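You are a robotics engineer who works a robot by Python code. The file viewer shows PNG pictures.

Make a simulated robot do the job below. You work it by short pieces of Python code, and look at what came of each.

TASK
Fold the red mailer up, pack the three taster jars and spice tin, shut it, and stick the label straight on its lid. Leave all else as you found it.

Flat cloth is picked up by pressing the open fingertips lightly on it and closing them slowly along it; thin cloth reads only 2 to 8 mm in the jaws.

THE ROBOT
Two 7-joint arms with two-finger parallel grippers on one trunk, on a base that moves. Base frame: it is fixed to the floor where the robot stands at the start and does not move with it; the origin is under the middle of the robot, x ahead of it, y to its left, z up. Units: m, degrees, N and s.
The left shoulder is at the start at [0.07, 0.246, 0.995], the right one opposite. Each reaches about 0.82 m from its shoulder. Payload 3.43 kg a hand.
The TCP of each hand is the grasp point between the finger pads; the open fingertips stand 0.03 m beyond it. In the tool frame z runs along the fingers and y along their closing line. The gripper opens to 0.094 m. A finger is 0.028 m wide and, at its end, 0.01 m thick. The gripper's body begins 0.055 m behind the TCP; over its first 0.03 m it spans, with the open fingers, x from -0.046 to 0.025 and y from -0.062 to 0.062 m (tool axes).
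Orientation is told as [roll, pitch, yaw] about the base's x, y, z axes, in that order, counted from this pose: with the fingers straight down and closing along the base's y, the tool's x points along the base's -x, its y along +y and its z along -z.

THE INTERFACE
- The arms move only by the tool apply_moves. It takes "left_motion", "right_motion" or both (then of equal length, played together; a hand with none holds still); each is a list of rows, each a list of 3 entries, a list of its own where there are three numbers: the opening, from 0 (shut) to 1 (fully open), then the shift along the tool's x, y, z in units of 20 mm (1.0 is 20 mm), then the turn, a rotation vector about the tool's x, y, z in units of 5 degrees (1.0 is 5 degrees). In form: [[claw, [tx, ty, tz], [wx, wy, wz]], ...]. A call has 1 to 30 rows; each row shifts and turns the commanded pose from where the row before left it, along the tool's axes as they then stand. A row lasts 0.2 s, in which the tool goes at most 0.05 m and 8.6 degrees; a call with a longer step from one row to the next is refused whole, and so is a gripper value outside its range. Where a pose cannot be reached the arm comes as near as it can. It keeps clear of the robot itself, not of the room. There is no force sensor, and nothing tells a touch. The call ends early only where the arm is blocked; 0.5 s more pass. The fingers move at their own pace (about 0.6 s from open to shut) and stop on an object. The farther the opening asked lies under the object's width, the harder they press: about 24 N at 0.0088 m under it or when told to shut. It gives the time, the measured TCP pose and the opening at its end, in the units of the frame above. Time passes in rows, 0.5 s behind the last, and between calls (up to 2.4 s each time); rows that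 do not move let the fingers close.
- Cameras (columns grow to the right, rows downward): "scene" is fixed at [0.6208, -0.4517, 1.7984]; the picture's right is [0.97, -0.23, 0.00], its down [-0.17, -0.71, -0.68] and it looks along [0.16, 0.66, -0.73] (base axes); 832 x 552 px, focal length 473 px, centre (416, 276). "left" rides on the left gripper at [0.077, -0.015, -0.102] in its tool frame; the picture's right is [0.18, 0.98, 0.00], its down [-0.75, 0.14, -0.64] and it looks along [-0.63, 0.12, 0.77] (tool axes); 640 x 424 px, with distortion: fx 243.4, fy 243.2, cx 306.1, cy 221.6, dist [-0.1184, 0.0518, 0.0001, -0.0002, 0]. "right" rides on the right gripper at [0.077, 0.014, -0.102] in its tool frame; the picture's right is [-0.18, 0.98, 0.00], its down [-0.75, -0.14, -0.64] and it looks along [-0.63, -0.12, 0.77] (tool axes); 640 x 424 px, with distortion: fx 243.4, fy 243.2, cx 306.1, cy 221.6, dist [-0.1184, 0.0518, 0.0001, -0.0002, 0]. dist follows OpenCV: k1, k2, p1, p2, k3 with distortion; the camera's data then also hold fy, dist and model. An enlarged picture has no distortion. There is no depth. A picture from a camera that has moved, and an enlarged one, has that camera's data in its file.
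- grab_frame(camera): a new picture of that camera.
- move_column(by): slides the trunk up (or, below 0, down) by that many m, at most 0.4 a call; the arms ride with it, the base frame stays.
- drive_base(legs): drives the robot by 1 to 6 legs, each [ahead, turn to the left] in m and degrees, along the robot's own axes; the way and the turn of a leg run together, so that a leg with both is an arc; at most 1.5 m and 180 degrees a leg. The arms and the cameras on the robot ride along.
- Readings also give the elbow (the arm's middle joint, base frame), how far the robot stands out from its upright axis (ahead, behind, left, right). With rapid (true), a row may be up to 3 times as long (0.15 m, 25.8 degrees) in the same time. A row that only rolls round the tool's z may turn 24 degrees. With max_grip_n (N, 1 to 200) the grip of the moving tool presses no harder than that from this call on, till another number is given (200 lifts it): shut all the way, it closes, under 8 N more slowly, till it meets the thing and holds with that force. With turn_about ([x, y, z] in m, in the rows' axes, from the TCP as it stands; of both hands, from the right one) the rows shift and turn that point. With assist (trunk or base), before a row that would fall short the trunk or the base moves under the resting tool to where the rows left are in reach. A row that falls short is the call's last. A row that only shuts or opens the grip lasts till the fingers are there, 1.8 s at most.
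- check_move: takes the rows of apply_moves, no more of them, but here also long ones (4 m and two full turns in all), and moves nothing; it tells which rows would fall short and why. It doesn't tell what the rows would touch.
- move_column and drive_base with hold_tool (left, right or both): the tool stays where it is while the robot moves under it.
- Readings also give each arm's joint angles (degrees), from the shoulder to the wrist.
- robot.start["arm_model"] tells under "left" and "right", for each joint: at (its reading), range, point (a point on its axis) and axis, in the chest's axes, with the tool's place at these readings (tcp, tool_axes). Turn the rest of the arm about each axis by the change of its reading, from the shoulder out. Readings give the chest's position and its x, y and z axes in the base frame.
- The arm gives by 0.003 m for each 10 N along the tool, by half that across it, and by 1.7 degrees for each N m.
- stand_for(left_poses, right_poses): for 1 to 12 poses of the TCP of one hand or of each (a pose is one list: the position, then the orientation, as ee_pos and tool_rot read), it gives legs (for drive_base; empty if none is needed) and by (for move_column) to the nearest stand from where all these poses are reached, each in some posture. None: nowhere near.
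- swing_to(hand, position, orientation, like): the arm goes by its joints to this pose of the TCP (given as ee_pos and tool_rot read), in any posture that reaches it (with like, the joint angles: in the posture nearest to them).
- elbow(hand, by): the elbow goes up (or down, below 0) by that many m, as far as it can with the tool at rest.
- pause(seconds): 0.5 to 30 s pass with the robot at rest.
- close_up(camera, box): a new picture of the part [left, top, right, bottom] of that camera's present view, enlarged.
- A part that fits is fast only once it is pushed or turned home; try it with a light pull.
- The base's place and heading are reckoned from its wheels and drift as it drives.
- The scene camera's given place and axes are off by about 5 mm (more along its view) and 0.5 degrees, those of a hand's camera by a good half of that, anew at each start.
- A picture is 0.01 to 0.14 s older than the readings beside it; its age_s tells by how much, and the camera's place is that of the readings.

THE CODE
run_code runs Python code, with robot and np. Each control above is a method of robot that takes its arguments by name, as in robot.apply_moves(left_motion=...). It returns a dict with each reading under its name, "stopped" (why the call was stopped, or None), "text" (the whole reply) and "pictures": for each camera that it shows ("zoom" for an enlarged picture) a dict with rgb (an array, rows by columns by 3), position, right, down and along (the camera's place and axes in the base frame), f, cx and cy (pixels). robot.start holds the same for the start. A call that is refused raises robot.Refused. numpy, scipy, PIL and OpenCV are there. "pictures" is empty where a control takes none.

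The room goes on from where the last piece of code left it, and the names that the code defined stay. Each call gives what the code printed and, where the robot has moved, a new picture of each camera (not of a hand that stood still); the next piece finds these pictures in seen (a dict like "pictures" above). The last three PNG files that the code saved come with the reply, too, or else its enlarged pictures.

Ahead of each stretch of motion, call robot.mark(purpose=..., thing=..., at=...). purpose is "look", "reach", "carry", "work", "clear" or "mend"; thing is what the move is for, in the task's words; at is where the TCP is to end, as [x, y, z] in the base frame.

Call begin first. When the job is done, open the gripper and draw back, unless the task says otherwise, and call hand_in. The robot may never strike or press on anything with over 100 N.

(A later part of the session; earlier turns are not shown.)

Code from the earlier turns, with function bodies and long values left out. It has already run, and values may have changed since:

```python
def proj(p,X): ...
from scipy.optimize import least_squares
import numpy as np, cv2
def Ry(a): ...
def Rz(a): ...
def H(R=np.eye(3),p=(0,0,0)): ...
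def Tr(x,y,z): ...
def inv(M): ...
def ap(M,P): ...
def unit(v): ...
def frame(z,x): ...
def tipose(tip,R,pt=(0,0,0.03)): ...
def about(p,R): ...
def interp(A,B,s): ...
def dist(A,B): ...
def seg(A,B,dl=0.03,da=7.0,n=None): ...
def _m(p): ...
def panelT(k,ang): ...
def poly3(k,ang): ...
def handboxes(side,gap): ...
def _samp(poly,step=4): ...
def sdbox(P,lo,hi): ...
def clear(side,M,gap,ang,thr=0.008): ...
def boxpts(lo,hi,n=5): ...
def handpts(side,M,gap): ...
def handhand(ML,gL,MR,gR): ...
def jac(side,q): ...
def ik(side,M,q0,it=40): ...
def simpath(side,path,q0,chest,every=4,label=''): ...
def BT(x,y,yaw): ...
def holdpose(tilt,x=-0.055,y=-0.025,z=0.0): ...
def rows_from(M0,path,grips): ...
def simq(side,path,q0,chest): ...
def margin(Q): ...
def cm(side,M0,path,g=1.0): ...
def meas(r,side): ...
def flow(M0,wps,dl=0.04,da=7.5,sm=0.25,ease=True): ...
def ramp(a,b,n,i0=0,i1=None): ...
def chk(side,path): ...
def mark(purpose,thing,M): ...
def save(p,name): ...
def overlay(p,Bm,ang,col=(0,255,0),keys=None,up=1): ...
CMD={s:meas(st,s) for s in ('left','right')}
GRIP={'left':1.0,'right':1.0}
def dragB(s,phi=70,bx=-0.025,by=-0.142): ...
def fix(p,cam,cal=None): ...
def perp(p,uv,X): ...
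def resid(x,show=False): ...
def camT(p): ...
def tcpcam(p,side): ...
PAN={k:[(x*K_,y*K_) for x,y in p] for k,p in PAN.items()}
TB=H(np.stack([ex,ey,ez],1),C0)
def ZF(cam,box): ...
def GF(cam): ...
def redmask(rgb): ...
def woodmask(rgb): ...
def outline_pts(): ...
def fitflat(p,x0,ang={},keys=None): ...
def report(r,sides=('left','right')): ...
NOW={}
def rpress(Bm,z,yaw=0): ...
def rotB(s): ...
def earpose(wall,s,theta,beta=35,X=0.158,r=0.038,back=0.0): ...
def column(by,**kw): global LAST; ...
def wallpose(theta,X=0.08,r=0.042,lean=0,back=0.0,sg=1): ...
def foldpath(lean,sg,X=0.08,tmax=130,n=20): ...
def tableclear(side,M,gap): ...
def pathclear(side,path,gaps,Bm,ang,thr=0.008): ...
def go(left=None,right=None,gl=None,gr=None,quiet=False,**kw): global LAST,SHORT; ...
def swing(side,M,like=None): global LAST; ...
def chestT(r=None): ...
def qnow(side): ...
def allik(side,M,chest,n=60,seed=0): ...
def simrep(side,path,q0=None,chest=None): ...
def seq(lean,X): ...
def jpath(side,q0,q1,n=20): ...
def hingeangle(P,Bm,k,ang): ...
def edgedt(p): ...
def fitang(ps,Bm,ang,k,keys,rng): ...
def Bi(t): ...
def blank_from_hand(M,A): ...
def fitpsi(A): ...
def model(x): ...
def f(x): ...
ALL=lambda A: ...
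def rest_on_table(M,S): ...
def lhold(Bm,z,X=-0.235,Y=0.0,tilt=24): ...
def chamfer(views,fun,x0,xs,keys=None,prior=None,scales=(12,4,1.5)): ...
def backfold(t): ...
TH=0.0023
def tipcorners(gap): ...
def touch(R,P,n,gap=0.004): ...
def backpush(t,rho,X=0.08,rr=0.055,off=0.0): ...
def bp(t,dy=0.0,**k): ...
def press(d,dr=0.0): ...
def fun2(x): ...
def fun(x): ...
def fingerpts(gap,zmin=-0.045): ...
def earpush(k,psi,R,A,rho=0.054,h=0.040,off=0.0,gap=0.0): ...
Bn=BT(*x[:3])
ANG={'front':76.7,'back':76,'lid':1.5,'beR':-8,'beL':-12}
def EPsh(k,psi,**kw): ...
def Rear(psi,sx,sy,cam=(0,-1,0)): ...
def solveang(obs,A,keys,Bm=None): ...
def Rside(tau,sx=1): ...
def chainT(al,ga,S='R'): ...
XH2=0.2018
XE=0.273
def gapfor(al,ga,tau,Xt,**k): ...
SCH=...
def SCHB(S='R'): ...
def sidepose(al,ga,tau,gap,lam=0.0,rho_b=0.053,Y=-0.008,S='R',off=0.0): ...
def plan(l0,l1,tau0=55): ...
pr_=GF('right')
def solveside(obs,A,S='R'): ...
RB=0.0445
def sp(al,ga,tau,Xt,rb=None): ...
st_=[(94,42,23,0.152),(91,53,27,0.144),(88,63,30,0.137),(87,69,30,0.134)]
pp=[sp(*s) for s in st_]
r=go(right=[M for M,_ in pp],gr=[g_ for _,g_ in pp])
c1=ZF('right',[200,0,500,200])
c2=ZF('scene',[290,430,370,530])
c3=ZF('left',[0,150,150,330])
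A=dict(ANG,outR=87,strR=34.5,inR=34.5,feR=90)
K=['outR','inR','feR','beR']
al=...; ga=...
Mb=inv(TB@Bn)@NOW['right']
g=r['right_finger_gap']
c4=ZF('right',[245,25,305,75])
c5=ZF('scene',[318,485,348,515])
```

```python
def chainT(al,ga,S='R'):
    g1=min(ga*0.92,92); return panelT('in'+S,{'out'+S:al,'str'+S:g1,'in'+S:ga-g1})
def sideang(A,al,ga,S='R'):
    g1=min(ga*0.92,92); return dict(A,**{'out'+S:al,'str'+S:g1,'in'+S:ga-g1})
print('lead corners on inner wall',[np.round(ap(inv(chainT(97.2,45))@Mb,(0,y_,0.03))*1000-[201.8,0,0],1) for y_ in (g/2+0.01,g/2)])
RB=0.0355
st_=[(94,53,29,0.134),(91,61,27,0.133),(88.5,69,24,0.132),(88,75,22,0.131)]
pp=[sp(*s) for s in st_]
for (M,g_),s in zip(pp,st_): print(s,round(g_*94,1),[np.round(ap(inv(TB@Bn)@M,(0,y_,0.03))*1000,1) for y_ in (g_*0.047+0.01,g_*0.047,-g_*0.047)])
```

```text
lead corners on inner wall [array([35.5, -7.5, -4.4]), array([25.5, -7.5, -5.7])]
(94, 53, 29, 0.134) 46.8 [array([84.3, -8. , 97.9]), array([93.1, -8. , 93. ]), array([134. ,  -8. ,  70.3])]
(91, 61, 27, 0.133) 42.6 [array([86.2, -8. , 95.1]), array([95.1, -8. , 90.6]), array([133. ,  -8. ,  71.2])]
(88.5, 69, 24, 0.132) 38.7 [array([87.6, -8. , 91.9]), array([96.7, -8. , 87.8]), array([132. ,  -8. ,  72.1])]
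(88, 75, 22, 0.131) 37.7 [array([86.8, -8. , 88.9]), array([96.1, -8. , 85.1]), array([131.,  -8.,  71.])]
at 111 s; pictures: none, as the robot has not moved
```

```python
import inspect
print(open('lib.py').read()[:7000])
print(ANG)
ps=GF('scene'); pr=GF('right'); pl=GF('left')
save(pr,'a1.png'); save(pl,'a2.png')
z=ZF('scene',[130,300,430,500]); save(z,'a3.png')
```

```text
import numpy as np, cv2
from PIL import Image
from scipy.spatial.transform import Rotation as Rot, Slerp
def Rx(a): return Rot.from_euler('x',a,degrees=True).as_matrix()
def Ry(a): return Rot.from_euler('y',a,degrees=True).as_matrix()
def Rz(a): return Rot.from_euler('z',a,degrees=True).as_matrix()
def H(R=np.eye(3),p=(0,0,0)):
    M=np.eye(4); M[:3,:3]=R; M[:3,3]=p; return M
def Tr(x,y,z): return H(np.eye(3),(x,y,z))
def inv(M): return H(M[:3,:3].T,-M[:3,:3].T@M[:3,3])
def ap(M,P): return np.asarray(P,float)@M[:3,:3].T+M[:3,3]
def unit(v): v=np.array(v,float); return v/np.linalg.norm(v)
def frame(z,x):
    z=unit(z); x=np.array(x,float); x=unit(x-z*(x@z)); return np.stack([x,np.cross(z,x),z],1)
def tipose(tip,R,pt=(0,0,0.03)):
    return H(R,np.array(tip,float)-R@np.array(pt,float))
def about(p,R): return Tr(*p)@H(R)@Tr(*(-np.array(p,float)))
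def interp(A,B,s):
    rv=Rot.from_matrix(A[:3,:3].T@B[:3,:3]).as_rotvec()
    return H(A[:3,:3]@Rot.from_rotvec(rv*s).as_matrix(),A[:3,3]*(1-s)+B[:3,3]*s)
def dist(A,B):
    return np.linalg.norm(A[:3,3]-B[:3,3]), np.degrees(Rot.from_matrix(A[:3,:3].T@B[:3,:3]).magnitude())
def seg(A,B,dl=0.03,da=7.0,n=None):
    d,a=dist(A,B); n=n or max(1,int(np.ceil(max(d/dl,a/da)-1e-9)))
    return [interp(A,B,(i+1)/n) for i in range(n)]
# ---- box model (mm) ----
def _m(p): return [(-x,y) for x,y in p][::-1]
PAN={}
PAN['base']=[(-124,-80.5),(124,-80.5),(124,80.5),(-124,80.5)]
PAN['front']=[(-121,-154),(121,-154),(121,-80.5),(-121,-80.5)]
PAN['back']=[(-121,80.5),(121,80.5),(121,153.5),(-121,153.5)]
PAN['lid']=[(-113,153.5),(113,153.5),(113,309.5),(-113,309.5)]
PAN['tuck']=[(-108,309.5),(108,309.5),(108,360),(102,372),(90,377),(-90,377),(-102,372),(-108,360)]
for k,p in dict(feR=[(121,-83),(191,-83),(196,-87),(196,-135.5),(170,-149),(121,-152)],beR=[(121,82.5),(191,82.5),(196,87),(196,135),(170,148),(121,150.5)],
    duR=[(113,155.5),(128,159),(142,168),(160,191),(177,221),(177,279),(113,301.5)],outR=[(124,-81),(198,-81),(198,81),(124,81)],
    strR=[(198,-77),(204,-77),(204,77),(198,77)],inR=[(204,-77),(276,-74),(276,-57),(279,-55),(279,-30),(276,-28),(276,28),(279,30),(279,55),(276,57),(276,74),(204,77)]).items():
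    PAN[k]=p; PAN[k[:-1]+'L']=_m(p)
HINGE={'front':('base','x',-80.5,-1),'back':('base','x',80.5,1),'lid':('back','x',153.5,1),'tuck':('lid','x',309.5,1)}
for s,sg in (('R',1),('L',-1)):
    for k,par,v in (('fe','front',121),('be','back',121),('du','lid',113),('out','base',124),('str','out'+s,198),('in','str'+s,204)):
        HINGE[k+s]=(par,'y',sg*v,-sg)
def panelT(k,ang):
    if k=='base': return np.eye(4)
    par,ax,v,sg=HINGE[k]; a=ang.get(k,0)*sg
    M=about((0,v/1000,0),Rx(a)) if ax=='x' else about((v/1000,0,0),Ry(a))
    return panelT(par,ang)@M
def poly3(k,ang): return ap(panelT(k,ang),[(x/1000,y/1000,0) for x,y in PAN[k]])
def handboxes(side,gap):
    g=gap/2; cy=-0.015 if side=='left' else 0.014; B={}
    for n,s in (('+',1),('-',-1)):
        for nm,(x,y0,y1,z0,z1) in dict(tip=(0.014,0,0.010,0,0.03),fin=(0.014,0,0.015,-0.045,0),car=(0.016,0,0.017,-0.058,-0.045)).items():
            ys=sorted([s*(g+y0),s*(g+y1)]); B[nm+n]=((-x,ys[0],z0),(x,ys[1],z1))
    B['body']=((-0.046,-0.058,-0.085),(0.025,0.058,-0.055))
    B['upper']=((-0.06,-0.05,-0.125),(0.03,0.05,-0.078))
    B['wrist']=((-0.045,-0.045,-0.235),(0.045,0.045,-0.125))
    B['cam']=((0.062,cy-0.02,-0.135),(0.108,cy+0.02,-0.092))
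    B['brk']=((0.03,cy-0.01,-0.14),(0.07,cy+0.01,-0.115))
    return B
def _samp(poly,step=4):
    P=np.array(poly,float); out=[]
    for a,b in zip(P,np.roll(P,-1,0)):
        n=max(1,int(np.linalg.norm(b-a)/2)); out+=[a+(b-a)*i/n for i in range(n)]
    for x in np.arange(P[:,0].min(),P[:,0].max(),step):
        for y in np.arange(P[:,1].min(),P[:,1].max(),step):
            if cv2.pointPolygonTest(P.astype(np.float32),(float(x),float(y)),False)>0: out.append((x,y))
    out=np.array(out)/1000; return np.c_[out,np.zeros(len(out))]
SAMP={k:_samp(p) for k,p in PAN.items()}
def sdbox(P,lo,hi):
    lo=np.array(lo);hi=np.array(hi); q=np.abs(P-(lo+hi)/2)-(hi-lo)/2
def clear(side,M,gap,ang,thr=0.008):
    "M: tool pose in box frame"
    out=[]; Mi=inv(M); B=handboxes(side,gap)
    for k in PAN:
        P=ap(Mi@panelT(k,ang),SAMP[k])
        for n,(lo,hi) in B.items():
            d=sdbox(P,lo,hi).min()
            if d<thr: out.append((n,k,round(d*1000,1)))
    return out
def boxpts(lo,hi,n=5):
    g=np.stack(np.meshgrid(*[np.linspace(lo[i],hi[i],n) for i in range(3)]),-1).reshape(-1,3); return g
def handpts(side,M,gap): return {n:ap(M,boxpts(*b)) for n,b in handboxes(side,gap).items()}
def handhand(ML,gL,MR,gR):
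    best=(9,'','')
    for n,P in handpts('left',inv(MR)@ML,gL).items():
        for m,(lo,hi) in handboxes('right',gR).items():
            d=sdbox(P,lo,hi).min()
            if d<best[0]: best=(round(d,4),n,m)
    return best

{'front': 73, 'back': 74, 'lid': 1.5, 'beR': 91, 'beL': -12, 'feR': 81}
at 111 s; pictures: a1.png, a2.png, a3.png
```

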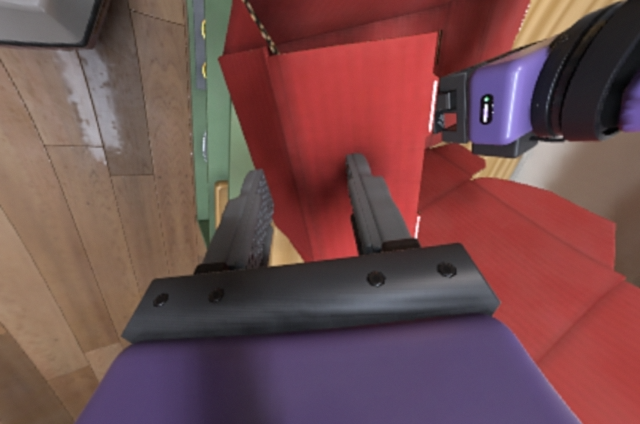

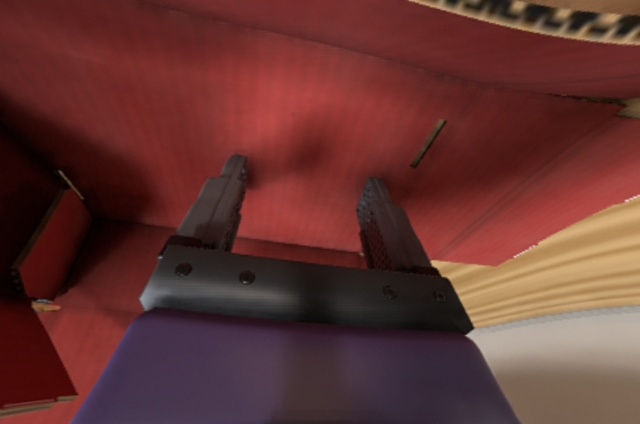

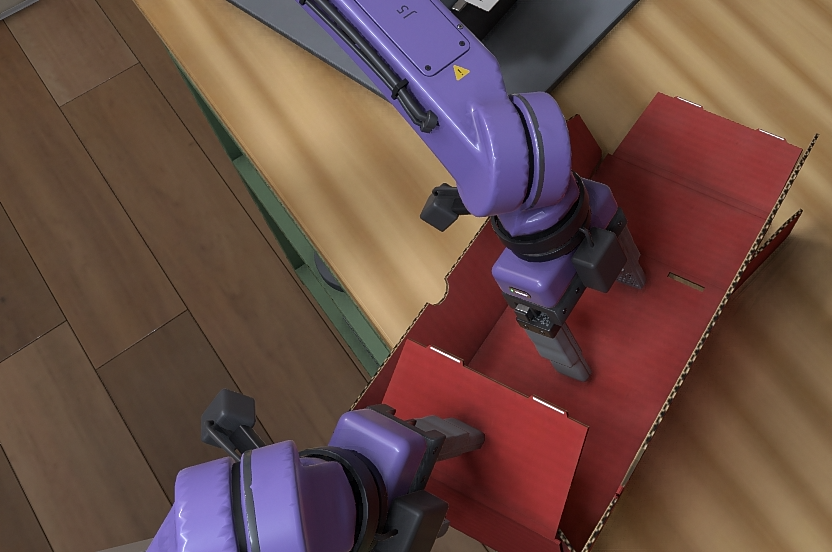

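```python
RB=0.0355; st_=[(94,53,29,0.134),(91,61,27,0.133),(88.5,69,24,0.132),(88,75,22,0.131)]; pp=[sp(*s) for s in st_]
Bi=inv(TB@Bn)
def desc(M,g):
    Mb=Bi@M; gp=g*0.094
    return 'leadback',np.round(ap(Mb,(0,gp/2+0.010,0.03))*1000,1),'leadpad',np.round(ap(Mb,(0,gp/2,0.03))*1000,1),'trailpad',np.round(ap(Mb,(0,-gp/2,0.03))*1000,1),'gap',round(gp*1000,1)
print(desc(CMD['right'],GRIP['right']))
for M,g in pp: print(desc(M,g))
simrep('right',[m for m,g in pp])
print(XE,XH2,TH)
for s,(M,g) in zip(st_,pp):
    print(s,clear('right',Bi@M,g*0.094,sideang(ANG,s[0],s[1]),0.006),handhand(CMD['left'],0.075,M,g*0.094))
```

```text
('leadback', array([84.2, -8. , 99.3]), 'leadpad', array([92.8, -8. , 94.3]), 'trailpad', array([134. ,  -8. ,  70.5]), 'gap', np.float64(47.5))
('leadback', array([84.3, -8. , 97.9]), 'leadpad', array([93.1, -8. , 93. ]), 'trailpad', array([134. ,  -8. ,  70.3]), 'gap', np.float64(46.8))
('leadback', array([86.2, -8. , 95.1]), 'leadpad', array([95.1, -8. , 90.6]), 'trailpad', array([133. ,  -8. ,  71.2]), 'gap', np.float64(42.6))
('leadback', array([87.6, -8. , 91.9]), 'leadpad', array([96.7, -8. , 87.8]), 'trailpad', array([132. ,  -8. ,  72.1]), 'gap', np.float64(38.7))
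('leadback', array([86.8, -8. , 88.9]), 'leadpad', array([96.1, -8. , 85.1]), 'trailpad', array([131.,  -8.,  71.]), 'gap', np.float64(37.7))
right sim err 0.0002 margin [ 43  63  94  19  90 110  44] end [127  40  53 121 -65 -54 126] max step 4.0
0.273 0.2018 0.0023
(94, 53, 29, 0.134) [('tip-', 'feR', np.float64(3.6)), ('tip+', 'inR', np.float64(2.4))] (np.float64(0.0813), 'body', 'tip+')
(91, 61, 27, 0.133) [('tip-', 'feR', np.float64(3.3)), ('tip+', 'inR', np.float64(2.4))] (np.float64(0.0832), 'body', 'tip+')
(88.5, 69, 24, 0.132) [('tip-', 'feR', np.float64(3.0)), ('tip+', 'inR', np.float64(2.4))] (np.float64(0.0846), 'body', 'tip+')
(88, 75, 22, 0.131) [('tip-', 'feR', np.float64(2.6)), ('tip-', 'outR', np.float64(5.9)), ('tip+', 'inR', np.float64(2.5))] (np.float64(0.0838), 'body', 'tip+')
at 111 s; pictures: none, as the robot has not moved
```

```python
mark('work','red mailer: right side wall',pp[-1][0])
r=go(right=[m for m,g in pp],gr=[g for m,g in pp])
pr=GF('right'); pl=GF('left'); z=ZF('scene',[190,390,400,530])
A=sideang(ANG,88,75)
save(overlay(pr,TB@Bn,A,keys=['outR','strR','inR','feR','beR'],up=2),'a1.png'); save(overlay(pl,TB@Bn,A,keys=['outR','strR','inR','feR','beR'],up=2),'a2.png'); save(overlay(z,TB@Bn,A,keys=['outR','strR','inR','feR','beR']),'a3.png')
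```

```text
right T [ -45.9 -251.4  108.5] err(T axes) ee [ 0.7 -0.5  2.8] cam [-0.1  1.4  2.4] deg [ 0.8  0.2 -0.1] gap 0.0387 q [128  40  52 121 -65 -54 126]
t 112.2 chest z 1.0951 stopped None
at 112 s; pictures: scene, right, a1.png, a2.png, a3.png
```

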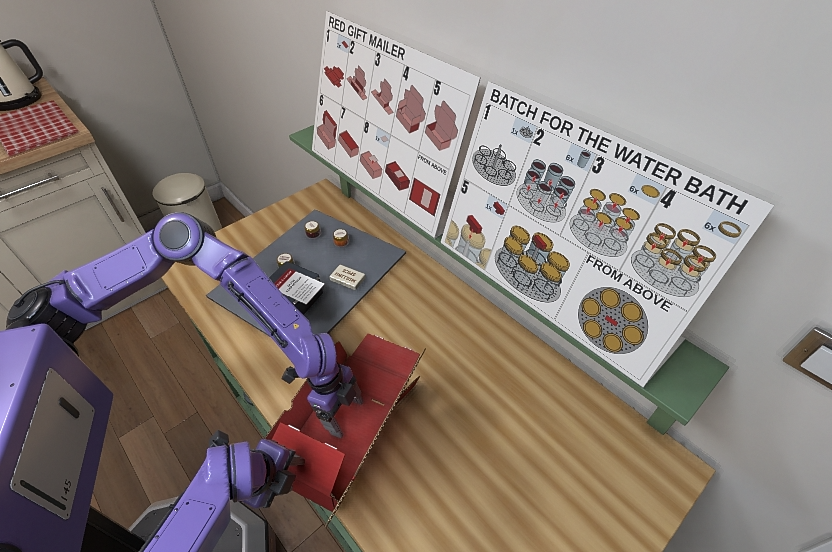

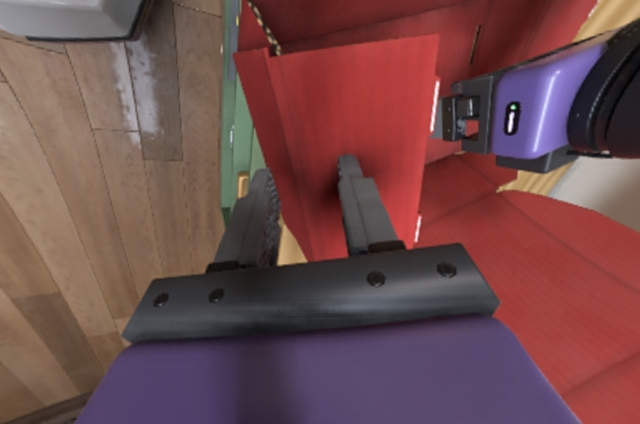

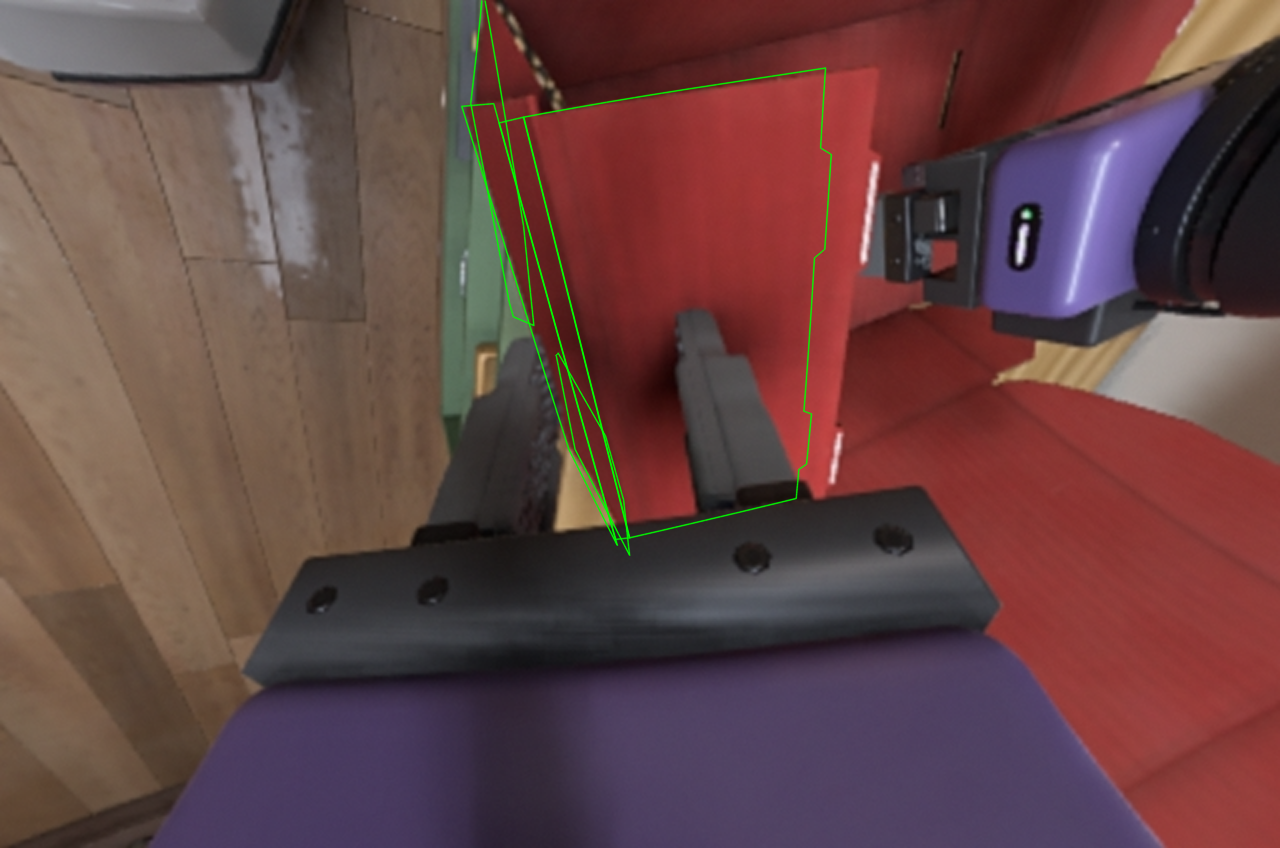

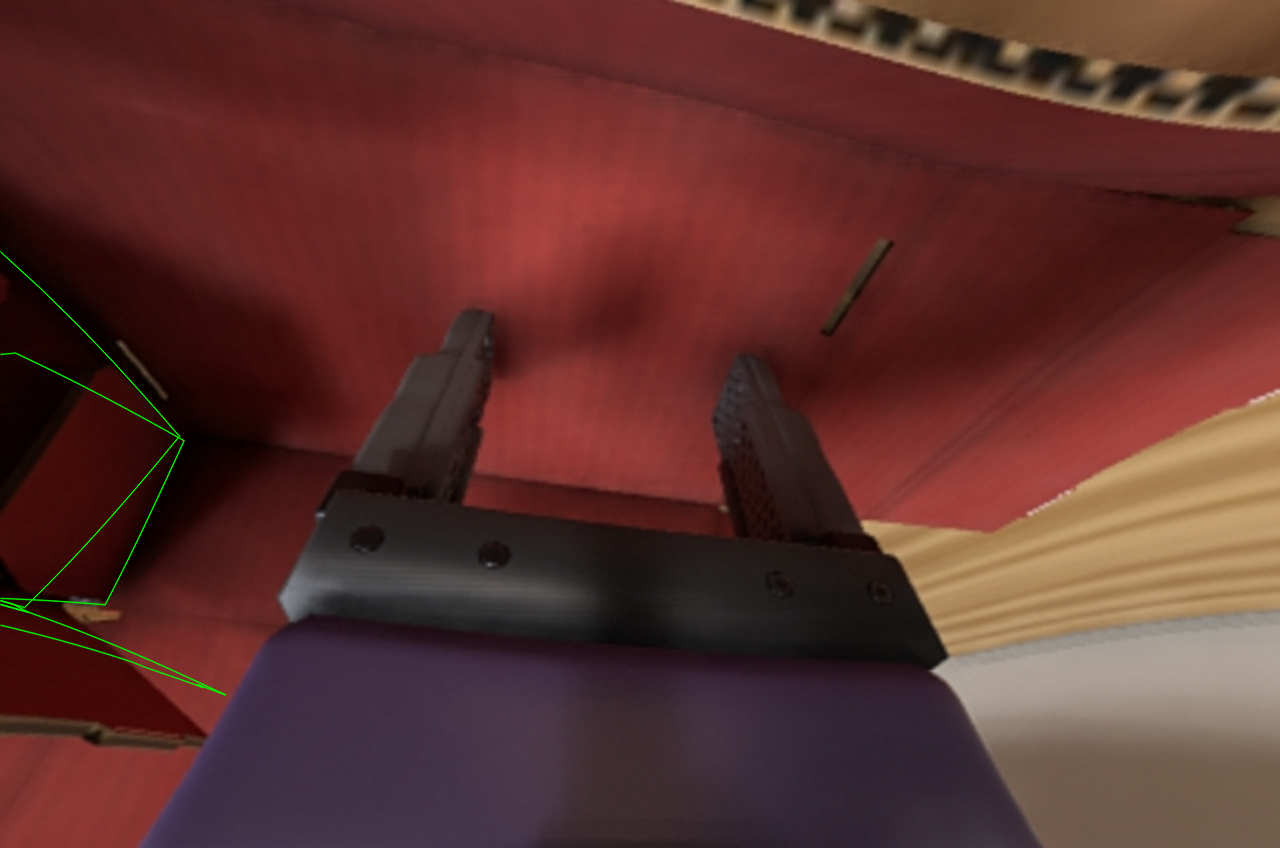

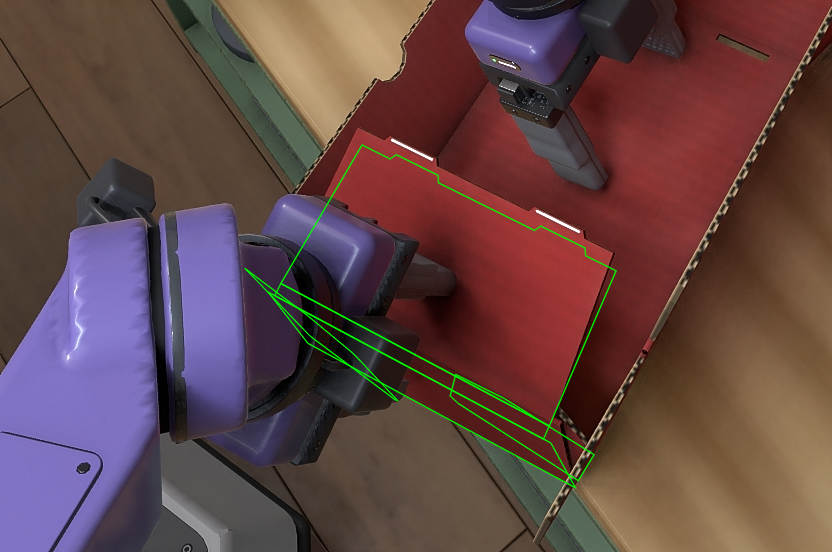

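```python
print(PAN['inR'],PAN['outR'],PAN['feR'])
obs=[(z,'inR',(273,-74),(358,128)),(z,'inR',(273,74),(615,254)),(pr,'inR',(273,-74),(438.5,34)),(pr,'outR',(195.9,-77),(268,48.5))]
v=solveside(obs,ANG)
zr=ZF('right',[200,0,360,106]); 
A=sideang(ANG,v[0],v[1])
save(zr,'a1.png')
zl=ZF('left',[0,110,200,400]); save(zl,'a2.png')
z2=ZF('scene',[290,470,380,530]); save(z2,'a3.png')
```

```text
[(201.81719999999999, -76.17609999999999), (273.04679999999996, -73.20819999999999), (273.04679999999996, -56.3901), (276.0147, -54.4115), (276.0147, -29.679), (273.04679999999996, -27.7004), (273.04679999999996, 27.7004), (276.0147, 29.679), (276.0147, 54.4115), (273.04679999999996, 56.3901), (273.04679999999996, 73.20819999999999), (201.81719999999999, 76.17609999999999)] [(122.6732, -80.13329999999999), (195.88139999999999, -80.13329999999999), (195.88139999999999, 80.13329999999999), (122.6732, 80.13329999999999)] [(119.7053, -82.11189999999999), (188.9563, -82.11189999999999), (193.90279999999998, -86.06909999999999), (193.90279999999998, -134.05015), (168.18099999999998, -147.4057), (119.7053, -150.37359999999998)]
alpha,gamma [95.4 59.7] res [ 0.2 -1.4  2.1  0.1  2.1 -6.4 -4.1  6.5]
at 112 s; pictures: a1.png, a2.png, a3.png
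```

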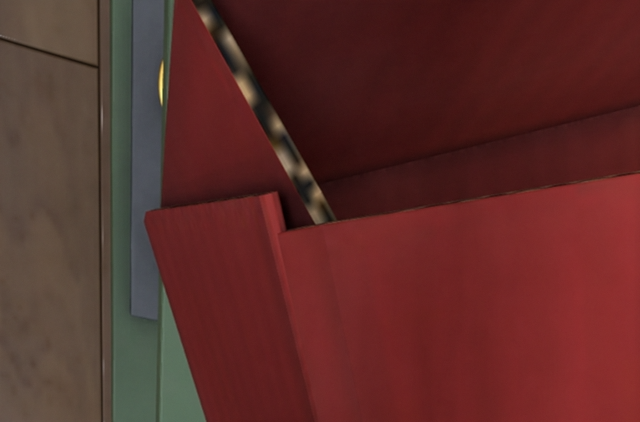

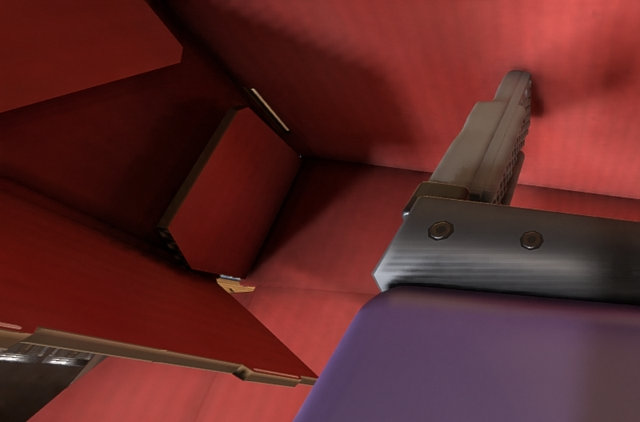

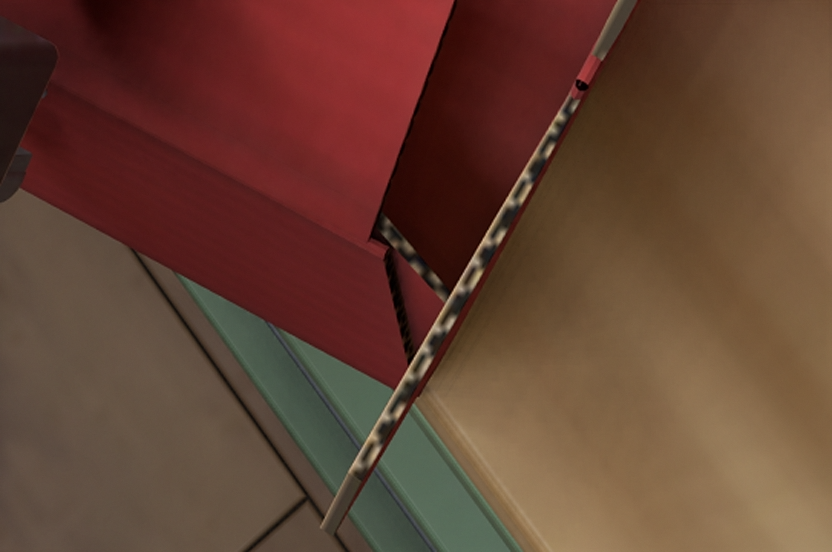

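```python
RB=0.029
st_=[(89,82,21,0.1305),(89,89,20,0.130),(89,94,19,0.1295)]; pp=[sp(*s) for s in st_]
for M,g in pp: print(desc(M,g))
mark('work','red mailer: right side wall',pp[-1][0])
r=go(right=[m for m,g in pp],gr=[g for m,g in pp])
pr=GF('right'); pl=GF('left'); z=ZF('scene',[190,390,400,530])
A=sideang(dict(ANG,front=85,back=85,feR=90,beR=90),89,92)
zr=ZF('right',[200,0,460,172]); zl=ZF('left',[0,110,200,400])
save(overlay(zr,TB@Bn,A,keys=['outR','strR','inR','feR','beR']),'a1.png'); save(zl,'a2.png'); save(overlay(z,TB@Bn,A,keys=['outR','strR','inR','feR','beR']),'a3.png')
```

```text
('leadback', array([90.5, -8. , 83.6]), 'leadpad', array([99.8, -8. , 80. ]), 'trailpad', array([130.5,  -8. ,  68.3]), 'gap', np.float64(32.8))
('leadback', array([89.8, -8. , 80.5]), 'leadpad', array([99.2, -8. , 77.1]), 'trailpad', array([130. ,  -8. ,  65.9]), 'gap', np.float64(32.8))
('leadback', array([89.5, -8. , 78.2]), 'leadpad', array([99., -8., 75.]), 'trailpad', array([129.5,  -8. ,  64.5]), 'gap', np.float64(32.3))
right T [ -47.3 -249.   105.4] err(T axes) ee [-1.   1.5  8.3] cam [-0.8  2.8  6.7] deg [ 1.5  0.3 -0.1] gap 0.0344 q [128  38  52 120 -63 -55 126]
t 113.2 chest z 1.0946 stopped None
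at 113 s; pictures: scene, right, a1.png, a2.png, a3.png
```

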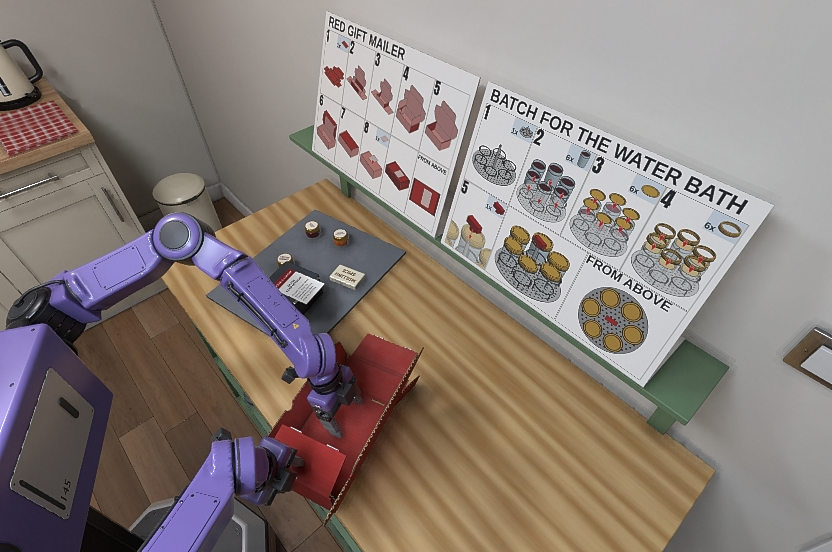

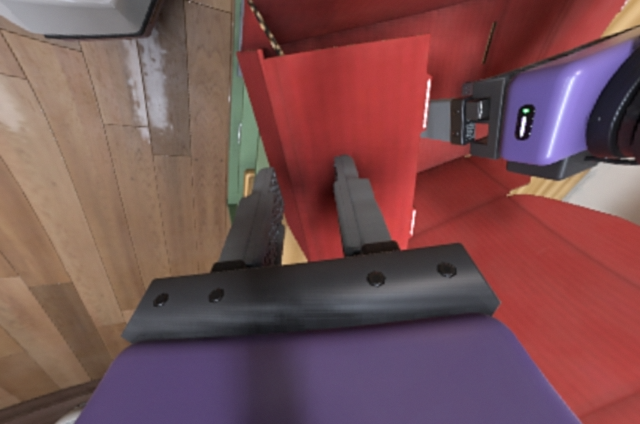

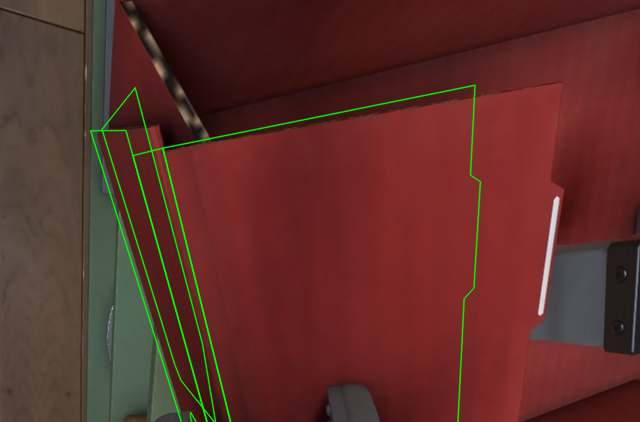

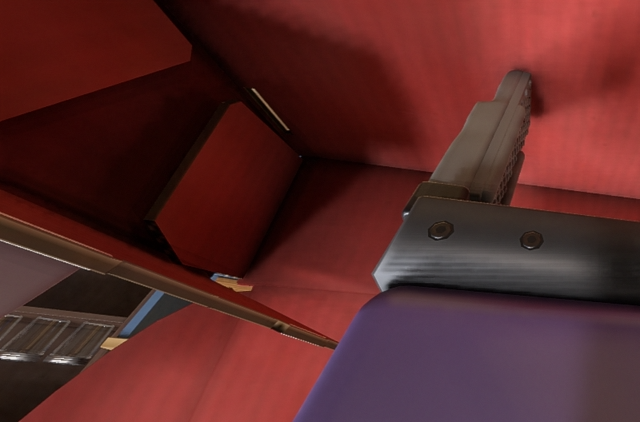

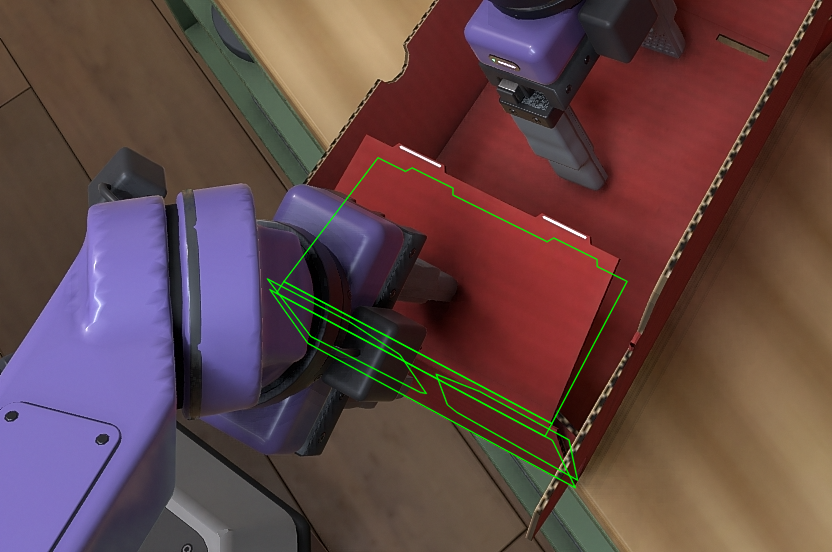

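```python
zA=ZF('scene',[230,370,370,463]); zB=ZF('scene',[280,450,400,530]); zC=ZF('right',[160,0,320,106])
save(zA,'a1.png'); save(zB,'a2.png'); save(zC,'a3.png')
obs=[(z,'inR',(273,-73.2),(366,135)),(z,'inR',(273,73.2),(619,260)),(zr,'inR',(273,-73.2),(563,83)),(zr,'outR',(195.9,-80.1),(153,126))]
v=solveside(obs,ANG)
```

```text
alpha,gamma [93.8 72.1] res [ 2.9 -1.5  3.3 -1.8  0.9 -8.6 -5.8 -1.2]
at 113 s; pictures: a1.png, a2.png, a3.png
```

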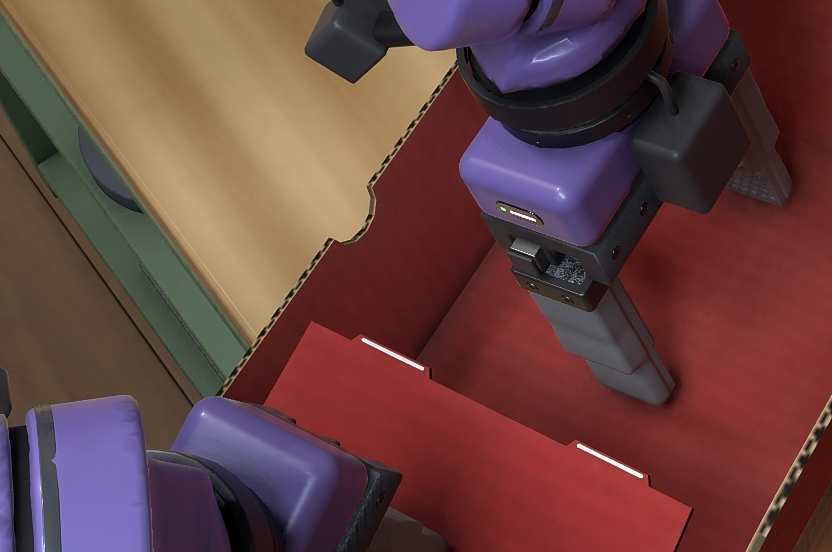

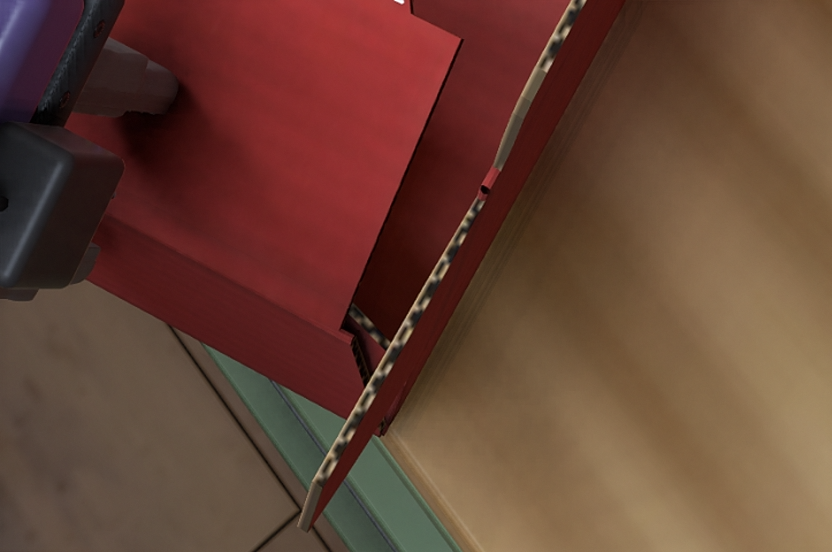

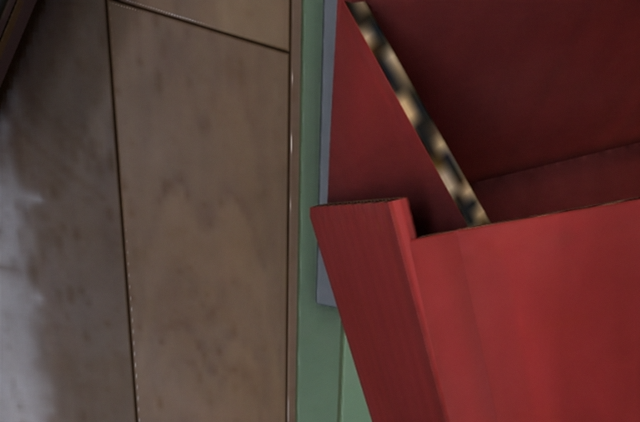

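```python
def linefit(obs,A,keys,pts=[]):
    # obs: (pic,panel,(X0,Y0),(X1,Y1),pixel) pixel lies on that edge
    def mk(v):
        A2=dict(A,**dict(zip(keys,v)))
        return A2
    def f(v):
        A2=mk(v); out=[]
        for p,k,a,b,uv in obs:
            P=ap(TB@Bn@panelT(k,A2),[(a[0]/1000,a[1]/1000,-TH/2),(b[0]/1000,b[1]/1000,-TH/2)])
            U=proj(p,P[0]+(P[1]-P[0])*np.linspace(-0.3,1.3,200)[:,None]); out.append(np.linalg.norm(U-uv,axis=1).min())
        for p,k,(X,Y),uv in pts: out+=list(proj(p,ap(TB@Bm_@panelT(k,A2),(X/1000,Y/1000,-TH/2)))[0]-uv)
        return np.array(out)
    s=least_squares(f,[A.get(k,0) for k in keys],diff_step=1e-2); print(dict(zip(keys,np.round(s.x,1))),'res',np.round(f(s.x),1)); return mk(s.x)
Bm_=Bn
print(PAN['front'],PAN['beR'],PAN['duR'])
A=sideang(dict(ANG,front=76,back=80,feR=110,beR=110),93.8,72)
A1=linefit([(zA,'front',(-119,-152.1),(119,-152.1),(268,330)),(zA,'front',(-119,-152.1),(119,-152.1),(420,118)),(zC,'feR',(119.7,-150.4),(168.2,-147.4),(480,221)),(zC,'feR',(119.7,-150.4),(168.2,-147.4),(400,85))],A,['front','feR'],pts=[(zC,'feR',(119.7,-150.4),(355,3))])
ks=['outR','strR','inR','feR','beR','front','back','lid','duR','tuck']
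save(overlay(zl,TB@Bn,A1,keys=ks),'a1.png'); save(overlay(zB,TB@Bn,A1,keys=ks),'a2.png'); save(overlay(zC,TB@Bn,A1,keys=ks),'a3.png')
```

```text
[(-119.7053, -152.35219999999998), (119.7053, -152.35219999999998), (119.7053, -79.63865), (-119.7053, -79.63865)] [(119.7053, 81.61725), (188.9563, 81.61725), (193.90279999999998, 86.06909999999999), (193.90279999999998, 133.5555), (168.18099999999998, 146.41639999999998), (119.7053, 148.88965)] [(111.7909, 153.83615), (126.6304, 157.2987), (140.48059999999998, 166.20239999999998), (158.28799999999998, 188.9563), (175.1061, 218.6353), (175.1061, 276.0147), (111.7909, 298.27395)]
{'front': np.float64(75.2), 'feR': np.float64(119.7)} res [  2.1   2.6   6.5  14.2 -31.3   7.2]
at 113 s; pictures: a1.png, a2.png, a3.png
```

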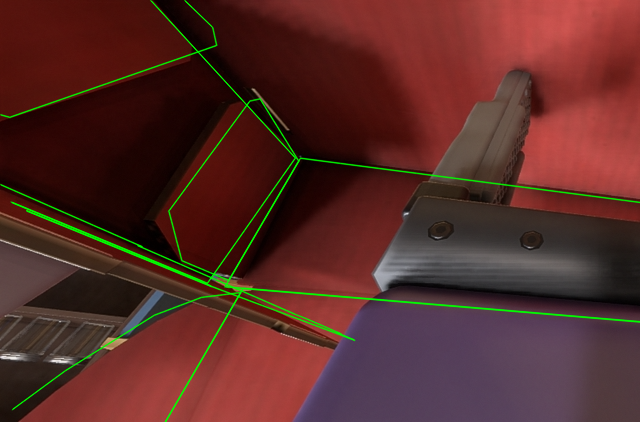

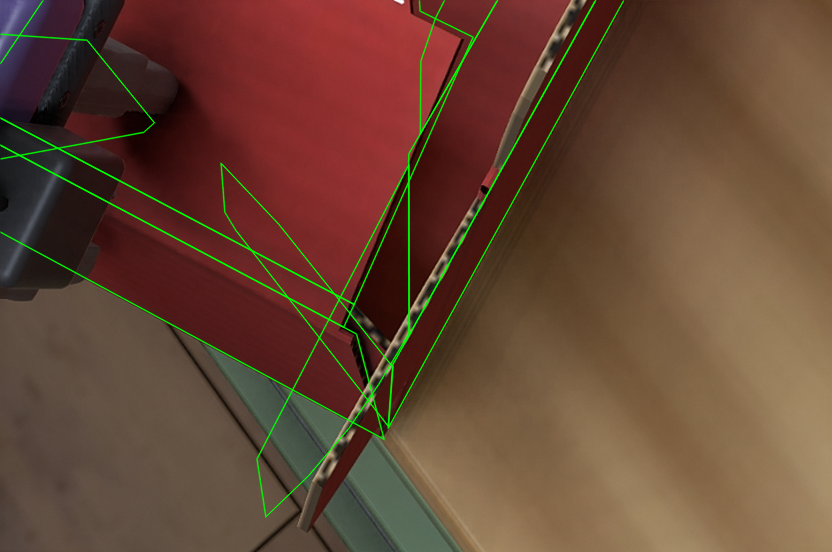

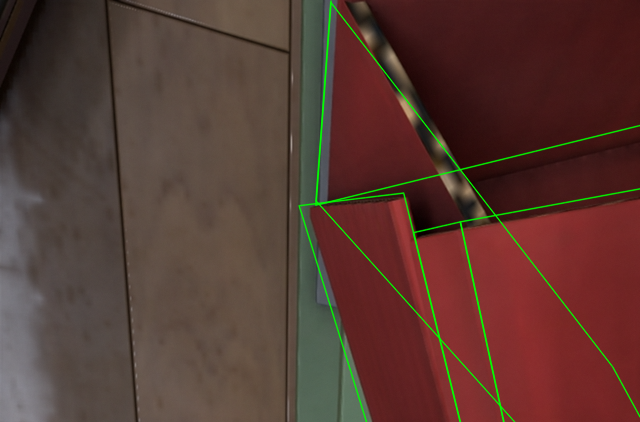

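```python
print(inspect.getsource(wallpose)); print(SCH); print(SCHB)
Acur=sideang(dict(ANG,front=75,back=78,feR=112,beR=105),93.8,72)
ML=Bi@CMD['left']; print(np.round(ML,3))
def pinchF(X,ztip,sg,Y=-0.0808,lean=0):
    R=frame((0,0,-1),(sg,0,0)); R=Ry(lean)@R
    return tipose((X,Y,ztip),R)
for sg in (-1,1):
  for lean in (0,):
    Mp=pinchF(-0.045,0.030,sg,lean=lean)
    Mo=pinchF(-0.045,0.030,sg,Y=-0.088,lean=lean)
    up=ML.copy(); up[2,3]+=0.075
    mid=interp(ML,Mo,0.35); mid[:3,3]=(-0.05,-0.025,0.135)
    ab=Mo.copy(); ab[:3,3]+=(0,-0.008,0.065)
    path=flow(CMD['left'],[TB@Bn@m for m in (Tr(0,0,0.05)@ML,mid,ab,Mo)],dl=0.035,da=8,sm=0.15)
    g=ramp(GRIP['left'],0.55,len(path),1,7)
    print(sg,len(path)); simrep('left',path); pathclear('left',path,g,Bn,Acur,0.006)
    print(min(handhand(m,gg*0.094,CMD['right'],0.034) for m,gg in zip(path,g)))
```

```text
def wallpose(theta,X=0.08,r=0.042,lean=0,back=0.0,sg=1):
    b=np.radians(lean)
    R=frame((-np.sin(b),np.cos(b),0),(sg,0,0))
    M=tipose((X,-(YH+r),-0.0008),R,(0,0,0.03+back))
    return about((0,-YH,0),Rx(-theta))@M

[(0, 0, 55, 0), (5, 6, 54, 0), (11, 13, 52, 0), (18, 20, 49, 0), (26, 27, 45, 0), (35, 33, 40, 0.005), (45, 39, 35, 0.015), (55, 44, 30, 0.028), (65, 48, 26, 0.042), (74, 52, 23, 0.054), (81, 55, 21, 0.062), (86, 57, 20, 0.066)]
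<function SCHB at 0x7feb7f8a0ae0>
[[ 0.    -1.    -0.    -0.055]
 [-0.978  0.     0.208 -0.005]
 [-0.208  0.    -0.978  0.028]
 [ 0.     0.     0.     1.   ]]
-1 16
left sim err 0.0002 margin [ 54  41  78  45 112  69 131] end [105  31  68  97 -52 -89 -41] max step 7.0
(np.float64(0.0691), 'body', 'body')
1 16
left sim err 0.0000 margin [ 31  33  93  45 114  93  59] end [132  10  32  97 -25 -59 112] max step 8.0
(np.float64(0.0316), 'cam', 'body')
at 113 s; pictures: none, as the robot has not moved
```

```python
sg=-1
Mp=pinchF(-0.045,0.030,sg,Y=-0.0812); Mo=pinchF(-0.045,0.030,sg,Y=-0.088)
mid=interp(ML,Mo,0.35); mid[:3,3]=(-0.05,-0.025,0.135)
ab=Mo.copy(); ab[:3,3]+=(0,-0.008,0.065)
path=flow(CMD['left'],[TB@Bn@m for m in (Tr(0,0,0.05)@ML,mid,ab,Mo)],dl=0.035,da=8,sm=0.15)
g=ramp(GRIP['left'],0.52,len(path),1,7)
MRe=Tr(0,0,0.004)@CMD['right']
path=[CMD['left']]+path; g=[GRIP['left']]+g
mark('reach','red mailer: front wall, to hold it upright',path[-1])
r=go(left=path,gl=g,right=[MRe])
pl=GF('left'); z=ZF('scene',[220,340,430,530])
save(overlay(pl,TB@Bn,Acur,keys=['front','base','feR','beR','inR'],up=2),'a1.png'); save(overlay(z,TB@Bn,Acur,keys=['front','inR','outR','back']),'a2.png')
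```

```text
left T [-184.9 -126.4   60.1] err(T axes) ee [-1.3 -2.1  1.1] cam [-0.4 -1.4 -0.5] deg [ 0.3  0.2 -0. ] gap 0.0492 q [106  31  67  98 -52 -88 -41]
right T [ -46.2 -250.1  105.9] err(T axes) ee [-0.7  1.   4.4] cam [0.9 1.3 3.4] deg [0.8 0.1 0. ] gap 0.0336 q [128  38  52 120 -62 -56 125]
t 117.0 chest z 1.0941 stopped None
at 117 s; pictures: scene, left, a1.png, a2.png
```

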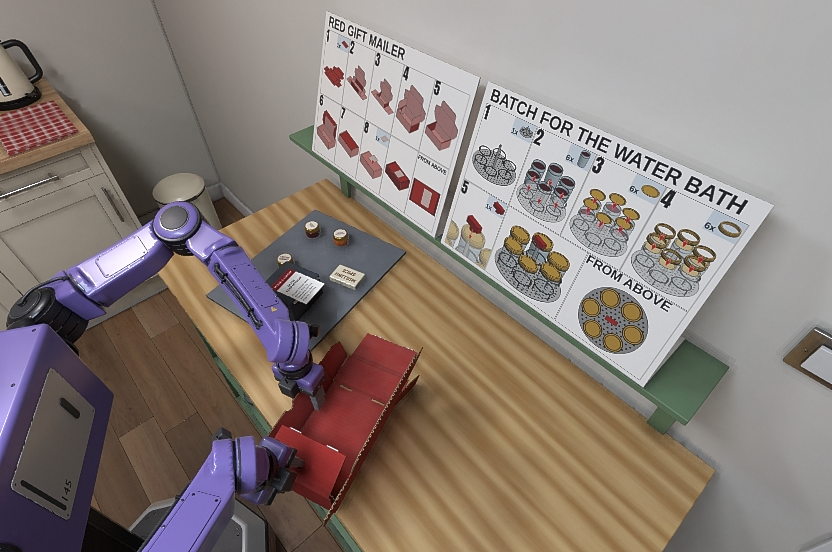

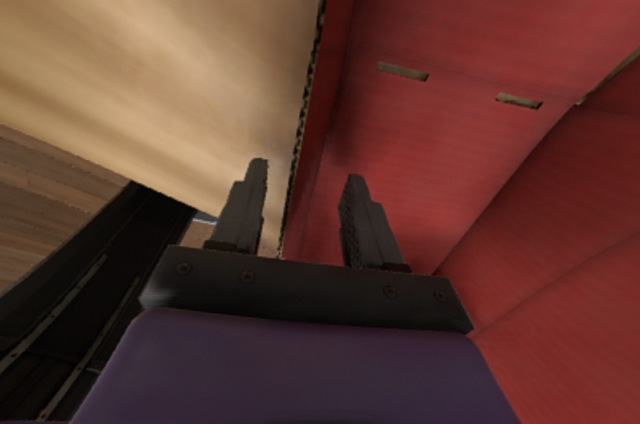

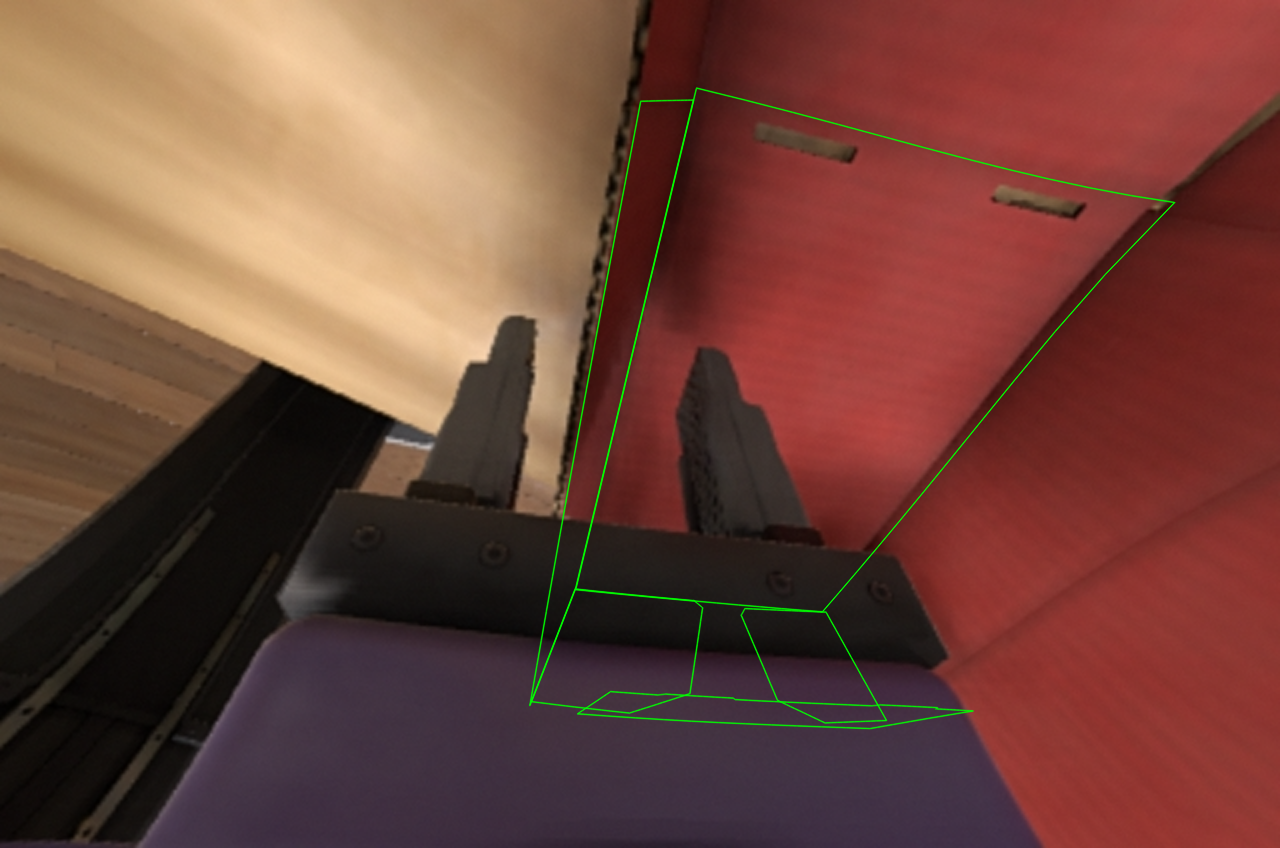

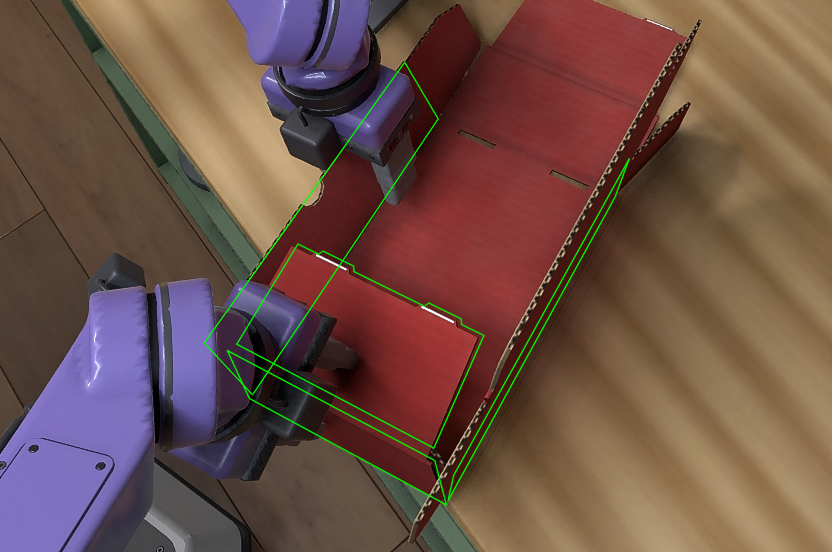

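```python
HLp=TB@Bn@Mp
path=seg(CMD['left'],HLp,n=3)+[HLp]*3
g=[0.38,0.26,0.16,0.08,0.0,0.0]
Mr,gr_=sp(89,92,19,0.1295)
pr_=[CMD['right']]*4+[interp(CMD['right'],Mr,0.5),Mr]
mark('work','red mailer: front wall upright, right side wall down',HLp)
r=go(left=path,gl=g,right=pr_)
pr=GF('right'); z=ZF('scene',[220,370,400,530])
A=sideang(dict(ANG,front=90,back=85,feR=92,beR=92),90,90)
zr=ZF('right',[200,0,460,172])
save(overlay(zr,TB@Bn,A,keys=['outR','strR','inR','front']),'a1.png'); save(overlay(z,TB@Bn,A,keys=['outR','strR','inR','front','back']),'a2.png')
```

```text
left T [-178.2 -124.2   60.5] err(T axes) ee [-0.9 -2.1  0.1] cam [-0.1 -1.9  0.8] deg [ 0.2 -0.1 -0.1] gap 0.0073 q [106  30  67  96 -52 -88 -42]
right T [ -46.9 -250.2  105.3] err(T axes) ee [-1.2  0.7  6.3] cam [0.1 1.4 6.5] deg [0.8 0.2 0.1] gap 0.0336 q [128  38  52 120 -62 -56 125]
t 119.3 chest z 1.0941 stopped None
at 119 s; pictures: scene, left, a1.png, a2.png
```

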